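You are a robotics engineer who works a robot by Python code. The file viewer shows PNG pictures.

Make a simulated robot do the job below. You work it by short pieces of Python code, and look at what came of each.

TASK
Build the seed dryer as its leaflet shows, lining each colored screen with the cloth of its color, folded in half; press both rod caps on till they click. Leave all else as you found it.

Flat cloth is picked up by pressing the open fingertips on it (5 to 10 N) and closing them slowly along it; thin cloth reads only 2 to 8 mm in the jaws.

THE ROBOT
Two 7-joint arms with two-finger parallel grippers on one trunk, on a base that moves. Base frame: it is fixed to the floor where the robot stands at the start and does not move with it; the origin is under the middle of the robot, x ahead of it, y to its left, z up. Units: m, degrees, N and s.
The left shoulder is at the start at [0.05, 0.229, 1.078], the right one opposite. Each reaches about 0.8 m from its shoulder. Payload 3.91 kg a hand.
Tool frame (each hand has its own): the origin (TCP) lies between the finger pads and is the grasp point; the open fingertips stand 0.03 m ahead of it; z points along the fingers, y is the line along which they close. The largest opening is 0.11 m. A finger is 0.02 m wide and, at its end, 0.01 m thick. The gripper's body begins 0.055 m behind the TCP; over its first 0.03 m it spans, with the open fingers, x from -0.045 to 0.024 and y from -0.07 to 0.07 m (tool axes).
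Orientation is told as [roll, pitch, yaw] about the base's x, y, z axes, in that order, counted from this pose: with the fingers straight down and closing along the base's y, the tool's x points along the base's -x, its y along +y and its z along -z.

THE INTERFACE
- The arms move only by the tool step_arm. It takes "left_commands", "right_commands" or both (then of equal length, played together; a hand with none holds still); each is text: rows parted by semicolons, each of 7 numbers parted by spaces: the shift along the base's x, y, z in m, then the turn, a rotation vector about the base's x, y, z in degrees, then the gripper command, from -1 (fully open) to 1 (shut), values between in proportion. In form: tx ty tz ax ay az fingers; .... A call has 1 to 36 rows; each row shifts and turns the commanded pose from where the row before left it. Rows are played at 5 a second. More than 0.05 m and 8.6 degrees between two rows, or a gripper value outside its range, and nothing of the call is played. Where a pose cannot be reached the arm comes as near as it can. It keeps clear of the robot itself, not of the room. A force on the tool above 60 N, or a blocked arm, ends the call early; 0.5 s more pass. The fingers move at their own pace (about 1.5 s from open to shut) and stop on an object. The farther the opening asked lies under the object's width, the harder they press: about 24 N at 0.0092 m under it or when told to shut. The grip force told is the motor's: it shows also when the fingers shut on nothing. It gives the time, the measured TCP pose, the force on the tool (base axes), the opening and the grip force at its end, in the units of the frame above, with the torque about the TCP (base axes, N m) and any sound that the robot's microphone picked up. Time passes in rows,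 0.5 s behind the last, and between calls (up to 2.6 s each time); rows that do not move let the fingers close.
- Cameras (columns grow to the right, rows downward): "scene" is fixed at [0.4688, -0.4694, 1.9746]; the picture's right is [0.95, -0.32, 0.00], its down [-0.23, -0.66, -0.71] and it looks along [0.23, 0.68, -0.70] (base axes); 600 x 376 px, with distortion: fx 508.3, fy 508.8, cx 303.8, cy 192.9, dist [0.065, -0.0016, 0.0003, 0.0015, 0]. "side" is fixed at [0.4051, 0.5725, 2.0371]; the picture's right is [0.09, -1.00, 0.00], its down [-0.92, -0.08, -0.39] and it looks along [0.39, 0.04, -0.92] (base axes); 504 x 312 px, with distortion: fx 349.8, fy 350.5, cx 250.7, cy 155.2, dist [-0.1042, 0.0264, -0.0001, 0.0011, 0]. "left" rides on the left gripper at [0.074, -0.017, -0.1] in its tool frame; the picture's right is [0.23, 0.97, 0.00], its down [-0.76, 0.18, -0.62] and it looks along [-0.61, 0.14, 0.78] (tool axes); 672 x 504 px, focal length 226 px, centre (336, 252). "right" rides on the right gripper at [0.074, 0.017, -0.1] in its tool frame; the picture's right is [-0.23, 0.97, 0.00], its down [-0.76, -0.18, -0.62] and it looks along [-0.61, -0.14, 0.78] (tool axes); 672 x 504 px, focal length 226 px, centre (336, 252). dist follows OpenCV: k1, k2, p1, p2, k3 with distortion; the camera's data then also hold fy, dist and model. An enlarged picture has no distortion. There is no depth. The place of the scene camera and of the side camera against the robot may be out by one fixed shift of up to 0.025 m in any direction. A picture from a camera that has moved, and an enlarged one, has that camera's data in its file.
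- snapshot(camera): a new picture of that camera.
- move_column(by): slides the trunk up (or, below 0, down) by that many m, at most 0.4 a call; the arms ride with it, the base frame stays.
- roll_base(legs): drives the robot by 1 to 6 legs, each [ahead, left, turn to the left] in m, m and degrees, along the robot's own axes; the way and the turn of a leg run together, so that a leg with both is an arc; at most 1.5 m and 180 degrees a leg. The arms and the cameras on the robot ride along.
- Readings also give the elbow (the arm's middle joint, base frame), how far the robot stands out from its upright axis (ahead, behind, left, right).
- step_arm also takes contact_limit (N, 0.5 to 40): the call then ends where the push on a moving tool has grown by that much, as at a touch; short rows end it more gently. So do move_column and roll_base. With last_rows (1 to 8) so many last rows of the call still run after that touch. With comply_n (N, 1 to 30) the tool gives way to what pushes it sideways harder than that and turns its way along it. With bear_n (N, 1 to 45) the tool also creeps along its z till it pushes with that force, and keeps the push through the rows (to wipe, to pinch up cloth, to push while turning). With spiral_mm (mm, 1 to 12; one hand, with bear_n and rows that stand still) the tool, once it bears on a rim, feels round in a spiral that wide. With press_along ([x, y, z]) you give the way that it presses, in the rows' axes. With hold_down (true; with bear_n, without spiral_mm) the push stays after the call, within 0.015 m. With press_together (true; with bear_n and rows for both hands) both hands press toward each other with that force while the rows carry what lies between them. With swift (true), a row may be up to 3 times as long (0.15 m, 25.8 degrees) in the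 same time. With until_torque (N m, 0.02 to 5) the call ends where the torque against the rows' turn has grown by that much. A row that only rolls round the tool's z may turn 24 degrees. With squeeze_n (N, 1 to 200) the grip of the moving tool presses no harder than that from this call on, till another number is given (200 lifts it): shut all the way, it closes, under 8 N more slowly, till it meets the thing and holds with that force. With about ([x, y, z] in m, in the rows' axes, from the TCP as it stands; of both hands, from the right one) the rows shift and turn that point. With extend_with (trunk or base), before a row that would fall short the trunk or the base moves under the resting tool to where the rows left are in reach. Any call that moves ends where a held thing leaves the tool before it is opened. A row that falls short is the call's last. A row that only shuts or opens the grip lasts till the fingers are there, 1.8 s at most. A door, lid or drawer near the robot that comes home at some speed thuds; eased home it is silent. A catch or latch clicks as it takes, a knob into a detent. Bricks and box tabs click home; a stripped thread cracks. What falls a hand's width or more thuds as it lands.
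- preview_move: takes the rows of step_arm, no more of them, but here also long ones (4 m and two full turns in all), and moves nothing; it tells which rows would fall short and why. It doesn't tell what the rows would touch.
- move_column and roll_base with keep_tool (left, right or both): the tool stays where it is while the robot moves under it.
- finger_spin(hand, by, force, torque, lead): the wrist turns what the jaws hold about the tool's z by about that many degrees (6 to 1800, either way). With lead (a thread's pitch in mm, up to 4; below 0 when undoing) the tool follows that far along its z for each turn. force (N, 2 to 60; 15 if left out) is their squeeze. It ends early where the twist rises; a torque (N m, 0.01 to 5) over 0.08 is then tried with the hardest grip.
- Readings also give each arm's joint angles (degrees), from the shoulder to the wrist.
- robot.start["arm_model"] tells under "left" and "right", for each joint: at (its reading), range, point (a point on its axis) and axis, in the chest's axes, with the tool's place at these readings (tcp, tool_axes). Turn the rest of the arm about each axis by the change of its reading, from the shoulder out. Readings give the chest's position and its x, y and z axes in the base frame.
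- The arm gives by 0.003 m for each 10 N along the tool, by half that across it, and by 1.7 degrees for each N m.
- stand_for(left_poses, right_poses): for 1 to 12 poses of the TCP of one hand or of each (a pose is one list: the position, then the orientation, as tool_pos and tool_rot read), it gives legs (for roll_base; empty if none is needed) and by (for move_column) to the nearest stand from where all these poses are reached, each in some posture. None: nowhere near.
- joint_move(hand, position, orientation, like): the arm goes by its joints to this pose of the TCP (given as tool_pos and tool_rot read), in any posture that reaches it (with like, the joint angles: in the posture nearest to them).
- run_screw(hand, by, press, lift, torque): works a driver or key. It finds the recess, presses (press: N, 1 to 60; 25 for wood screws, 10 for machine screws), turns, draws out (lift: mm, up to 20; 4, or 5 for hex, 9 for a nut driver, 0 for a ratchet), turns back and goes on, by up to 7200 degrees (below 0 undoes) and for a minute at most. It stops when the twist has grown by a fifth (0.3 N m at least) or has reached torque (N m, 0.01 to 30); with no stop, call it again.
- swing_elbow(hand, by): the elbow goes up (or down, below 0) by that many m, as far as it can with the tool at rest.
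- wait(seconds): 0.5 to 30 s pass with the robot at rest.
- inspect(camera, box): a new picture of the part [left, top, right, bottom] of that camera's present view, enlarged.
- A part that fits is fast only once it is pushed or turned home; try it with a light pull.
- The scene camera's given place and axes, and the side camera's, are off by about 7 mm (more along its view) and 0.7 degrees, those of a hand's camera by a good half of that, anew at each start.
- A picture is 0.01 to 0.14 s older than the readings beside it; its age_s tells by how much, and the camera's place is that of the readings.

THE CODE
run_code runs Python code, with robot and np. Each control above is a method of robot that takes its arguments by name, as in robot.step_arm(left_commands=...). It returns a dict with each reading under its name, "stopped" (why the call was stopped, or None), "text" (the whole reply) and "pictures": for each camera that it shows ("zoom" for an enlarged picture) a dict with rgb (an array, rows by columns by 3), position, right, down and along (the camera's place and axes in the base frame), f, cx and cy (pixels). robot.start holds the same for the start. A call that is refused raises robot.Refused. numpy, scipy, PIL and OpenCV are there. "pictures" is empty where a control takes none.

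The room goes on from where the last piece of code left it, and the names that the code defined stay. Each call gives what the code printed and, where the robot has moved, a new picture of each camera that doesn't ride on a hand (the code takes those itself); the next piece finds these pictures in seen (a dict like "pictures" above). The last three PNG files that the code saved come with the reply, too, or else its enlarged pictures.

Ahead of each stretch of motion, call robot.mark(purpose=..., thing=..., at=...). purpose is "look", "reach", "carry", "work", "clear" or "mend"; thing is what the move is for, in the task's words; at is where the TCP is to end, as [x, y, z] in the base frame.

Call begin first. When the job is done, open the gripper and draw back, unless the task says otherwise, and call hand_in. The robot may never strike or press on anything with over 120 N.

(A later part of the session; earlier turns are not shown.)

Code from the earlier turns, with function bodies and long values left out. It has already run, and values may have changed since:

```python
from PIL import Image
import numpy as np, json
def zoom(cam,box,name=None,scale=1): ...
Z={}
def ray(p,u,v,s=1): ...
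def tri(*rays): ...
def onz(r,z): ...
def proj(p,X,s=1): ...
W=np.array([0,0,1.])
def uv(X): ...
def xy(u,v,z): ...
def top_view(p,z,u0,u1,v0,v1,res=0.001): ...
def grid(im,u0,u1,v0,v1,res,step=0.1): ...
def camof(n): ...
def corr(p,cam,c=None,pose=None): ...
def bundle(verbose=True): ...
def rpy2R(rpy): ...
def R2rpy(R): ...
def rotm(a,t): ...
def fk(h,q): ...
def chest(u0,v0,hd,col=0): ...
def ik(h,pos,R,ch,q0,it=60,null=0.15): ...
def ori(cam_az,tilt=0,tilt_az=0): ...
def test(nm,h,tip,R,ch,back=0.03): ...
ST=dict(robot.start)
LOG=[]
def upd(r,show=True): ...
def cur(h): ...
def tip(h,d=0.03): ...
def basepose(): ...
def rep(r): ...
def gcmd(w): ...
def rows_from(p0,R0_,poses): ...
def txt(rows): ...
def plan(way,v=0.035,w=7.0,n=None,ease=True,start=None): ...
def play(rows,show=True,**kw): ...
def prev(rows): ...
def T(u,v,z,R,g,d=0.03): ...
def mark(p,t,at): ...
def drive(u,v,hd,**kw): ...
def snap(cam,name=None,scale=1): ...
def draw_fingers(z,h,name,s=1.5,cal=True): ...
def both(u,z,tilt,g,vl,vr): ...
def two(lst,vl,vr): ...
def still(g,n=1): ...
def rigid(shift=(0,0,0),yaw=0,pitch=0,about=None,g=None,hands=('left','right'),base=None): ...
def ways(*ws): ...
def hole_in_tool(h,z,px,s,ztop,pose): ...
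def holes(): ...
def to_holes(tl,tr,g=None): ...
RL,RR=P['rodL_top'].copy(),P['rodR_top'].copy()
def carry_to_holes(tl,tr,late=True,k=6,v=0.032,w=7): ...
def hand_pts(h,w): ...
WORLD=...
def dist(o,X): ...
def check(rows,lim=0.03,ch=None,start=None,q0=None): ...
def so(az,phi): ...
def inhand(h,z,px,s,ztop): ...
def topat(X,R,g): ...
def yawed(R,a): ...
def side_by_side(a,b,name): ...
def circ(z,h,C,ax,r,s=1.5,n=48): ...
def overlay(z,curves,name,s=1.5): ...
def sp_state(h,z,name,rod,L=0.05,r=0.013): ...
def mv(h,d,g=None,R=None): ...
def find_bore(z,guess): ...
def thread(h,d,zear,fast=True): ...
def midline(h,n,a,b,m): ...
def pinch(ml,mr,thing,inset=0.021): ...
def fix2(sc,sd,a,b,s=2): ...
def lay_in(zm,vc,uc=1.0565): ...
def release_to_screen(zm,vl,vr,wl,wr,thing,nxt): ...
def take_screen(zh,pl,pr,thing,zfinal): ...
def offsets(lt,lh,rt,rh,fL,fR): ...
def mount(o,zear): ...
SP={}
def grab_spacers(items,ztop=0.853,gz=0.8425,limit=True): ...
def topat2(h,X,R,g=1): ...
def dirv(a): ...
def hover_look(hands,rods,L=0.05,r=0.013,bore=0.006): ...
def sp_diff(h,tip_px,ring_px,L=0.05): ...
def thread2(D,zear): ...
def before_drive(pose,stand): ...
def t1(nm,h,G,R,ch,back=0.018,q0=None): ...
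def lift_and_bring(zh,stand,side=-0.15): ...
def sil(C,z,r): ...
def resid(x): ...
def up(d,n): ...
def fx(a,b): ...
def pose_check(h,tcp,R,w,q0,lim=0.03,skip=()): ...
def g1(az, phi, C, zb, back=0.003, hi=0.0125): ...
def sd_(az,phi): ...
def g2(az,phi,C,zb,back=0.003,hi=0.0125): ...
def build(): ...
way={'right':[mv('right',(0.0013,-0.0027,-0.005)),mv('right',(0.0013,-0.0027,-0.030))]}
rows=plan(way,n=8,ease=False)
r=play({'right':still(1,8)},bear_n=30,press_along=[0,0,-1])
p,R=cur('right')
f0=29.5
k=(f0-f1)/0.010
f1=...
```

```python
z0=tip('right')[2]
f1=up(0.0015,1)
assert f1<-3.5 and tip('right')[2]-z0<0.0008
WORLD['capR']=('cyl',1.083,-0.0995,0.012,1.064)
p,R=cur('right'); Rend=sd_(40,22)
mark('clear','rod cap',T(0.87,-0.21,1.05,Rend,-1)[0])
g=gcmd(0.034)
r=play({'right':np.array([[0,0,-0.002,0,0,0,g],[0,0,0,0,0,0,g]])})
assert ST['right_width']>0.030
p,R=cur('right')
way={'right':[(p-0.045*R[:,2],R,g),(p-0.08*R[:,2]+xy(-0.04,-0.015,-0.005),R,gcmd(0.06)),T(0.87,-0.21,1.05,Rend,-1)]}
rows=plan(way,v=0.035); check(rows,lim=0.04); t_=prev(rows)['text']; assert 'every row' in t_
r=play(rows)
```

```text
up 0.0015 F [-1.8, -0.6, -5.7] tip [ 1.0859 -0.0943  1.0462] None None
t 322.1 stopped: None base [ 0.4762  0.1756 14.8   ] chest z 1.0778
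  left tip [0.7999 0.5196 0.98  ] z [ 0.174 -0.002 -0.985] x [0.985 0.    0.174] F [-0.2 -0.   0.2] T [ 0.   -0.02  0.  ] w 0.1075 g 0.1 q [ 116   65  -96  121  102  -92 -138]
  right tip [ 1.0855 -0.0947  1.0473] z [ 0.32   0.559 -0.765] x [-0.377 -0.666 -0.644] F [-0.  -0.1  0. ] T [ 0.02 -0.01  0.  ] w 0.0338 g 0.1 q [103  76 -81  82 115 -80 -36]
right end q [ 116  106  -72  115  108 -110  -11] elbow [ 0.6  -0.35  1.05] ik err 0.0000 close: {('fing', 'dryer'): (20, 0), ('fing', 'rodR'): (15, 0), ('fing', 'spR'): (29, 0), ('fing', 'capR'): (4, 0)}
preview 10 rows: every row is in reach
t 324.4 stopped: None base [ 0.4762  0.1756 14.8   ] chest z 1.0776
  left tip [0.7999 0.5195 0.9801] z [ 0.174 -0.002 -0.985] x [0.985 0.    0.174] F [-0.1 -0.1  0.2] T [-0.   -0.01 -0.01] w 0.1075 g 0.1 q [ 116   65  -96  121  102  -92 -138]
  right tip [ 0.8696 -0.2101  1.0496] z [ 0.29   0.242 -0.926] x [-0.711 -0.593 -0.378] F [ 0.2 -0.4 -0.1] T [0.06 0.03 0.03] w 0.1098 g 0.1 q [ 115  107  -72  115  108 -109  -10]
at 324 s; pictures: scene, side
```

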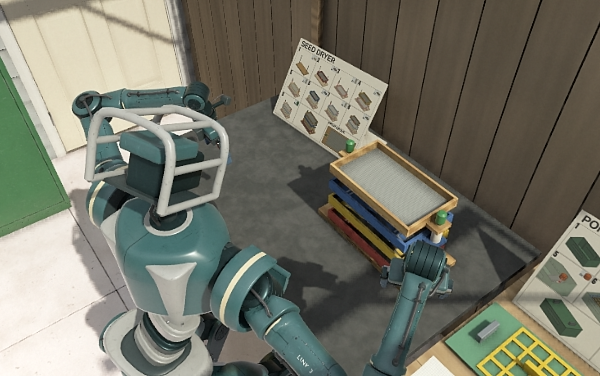

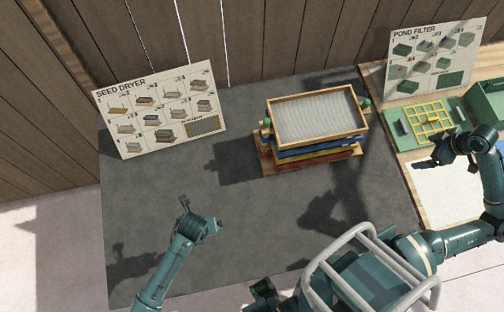

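```python
Z['sc_F']=zoom('scene',[310,130,475,290],None); Z['sd_F']=zoom('side',[245,75,385,180],None)
zr=zoom('right',[150,130,450,420],None)
im=np.zeros((900,1300,3),np.uint8)
a=np.array(Image.fromarray(Z['sc_F']['rgb']).resize((700,440),Image.LANCZOS)); b=np.array(Image.fromarray(Z['sd_F']['rgb']).resize((600,373),Image.LANCZOS)); c_=zr['rgb']
im[:440,:700]=a; im[:373,700:]=b; im[440:900,:672]=c_[:460]
Image.fromarray(im).save('a.png')
s0=robot.start['pictures']; sc=robot.snapshot(camera='scene')['pictures']['scene']['rgb']; sd=robot.snapshot(camera='side')['pictures']['side']['rgb']
im=np.zeros((752,1104,3),np.uint8); im[:376,:600]=s0['scene']['rgb']; im[376:,:600]=sc; im[:312,600:]=s0['side']['rgb']; im[376:688,600:]=sd; Image.fromarray(im).save('b.png')
snap('right','c.png',1.5)
print([ (l['t'],l['heard']) for l in LOG if l.get('heard')])
```

```text
[(299.1, 'snap'), (318.9, 'snap')]
at 324 s; pictures: a.png, b.png, c.png
```

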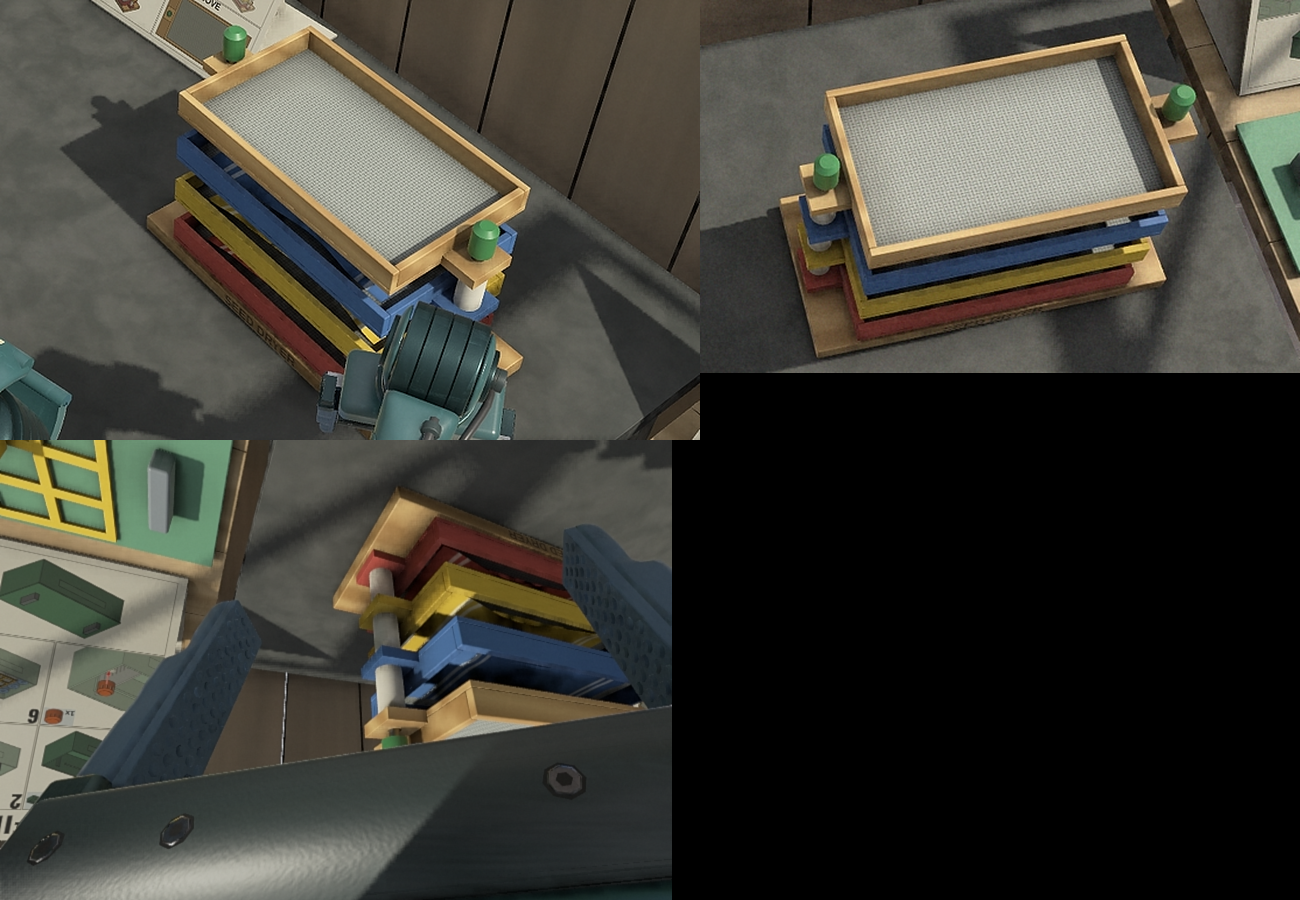

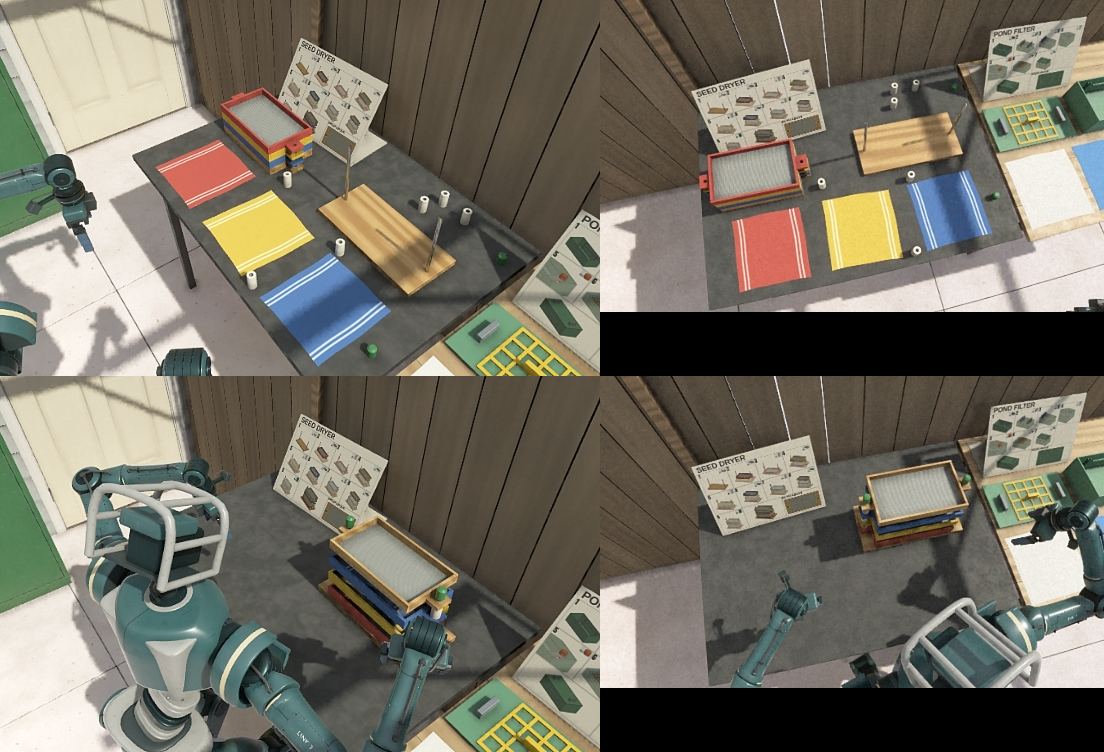

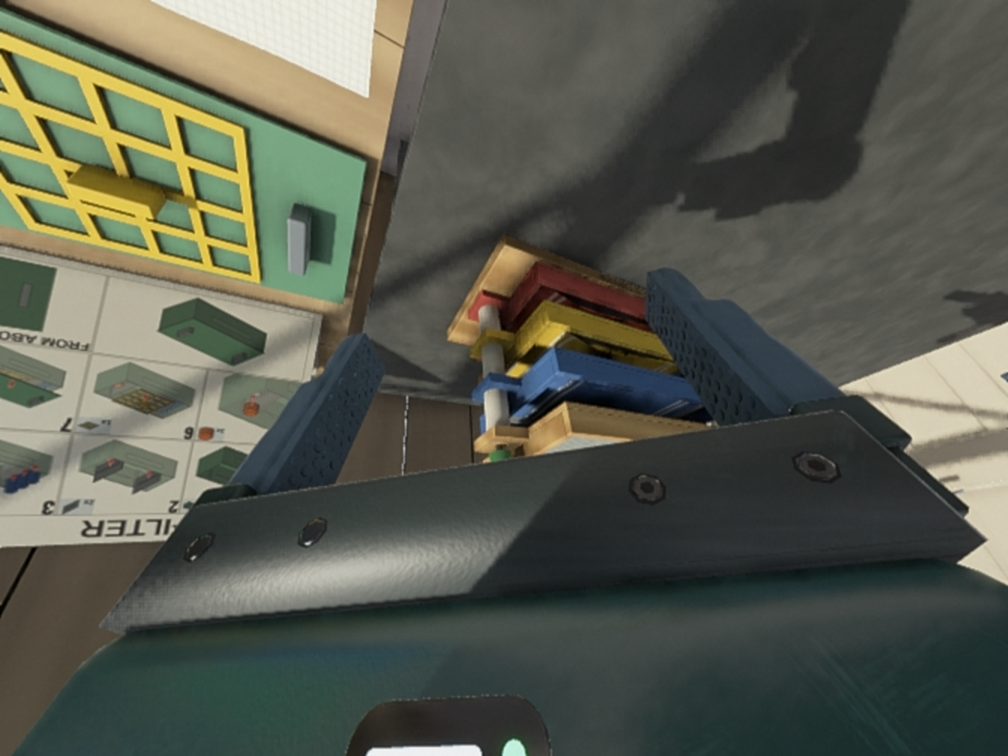

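```python
ims=[]
for nm,Rd,bs,bd in [('L',RL,[338,132,364,162],[256,110,278,134]),('R',RR,[428,203,456,233],[356,90,378,114])]:
    top=Rd.copy(); top[2]=1.063
    for cam,b in [('scene',bs),('side',bd)]:
        zz=zoom(cam,b); overlay(zz,[circ(zz,cam,top,W,0.007,1),circ(zz,cam,top-0.033*W,W,0.012,1)],'tmp.png',1); ims.append(np.array(Image.open('tmp.png'))[...,:3])
im=np.zeros((754,1104,3),np.uint8); im[:377,:600]=ims[0]; im[:313,600:]=ims[1]; im[377:,:600]=ims[2]; im[377:690,600:]=ims[3]; Image.fromarray(im).save('a.png')
import os; os.remove('tmp.png')
```

```text
at 324 s; pictures: a.png
```

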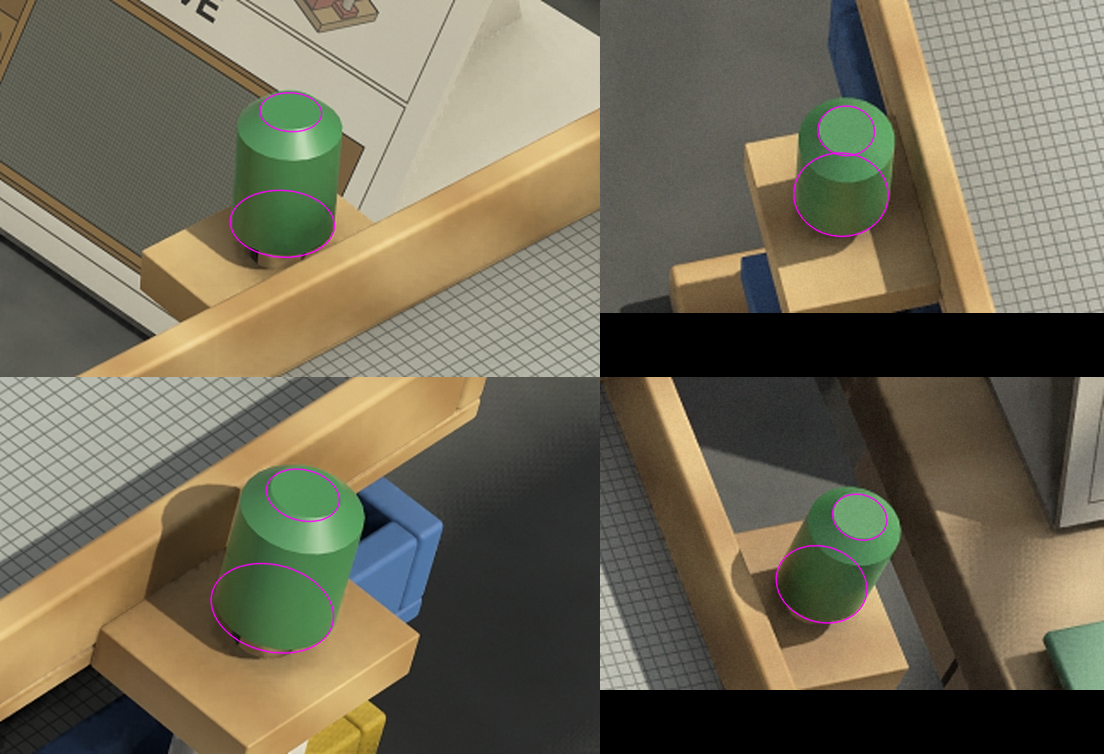

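Request:
hand_in()

```text
Handed in.
```

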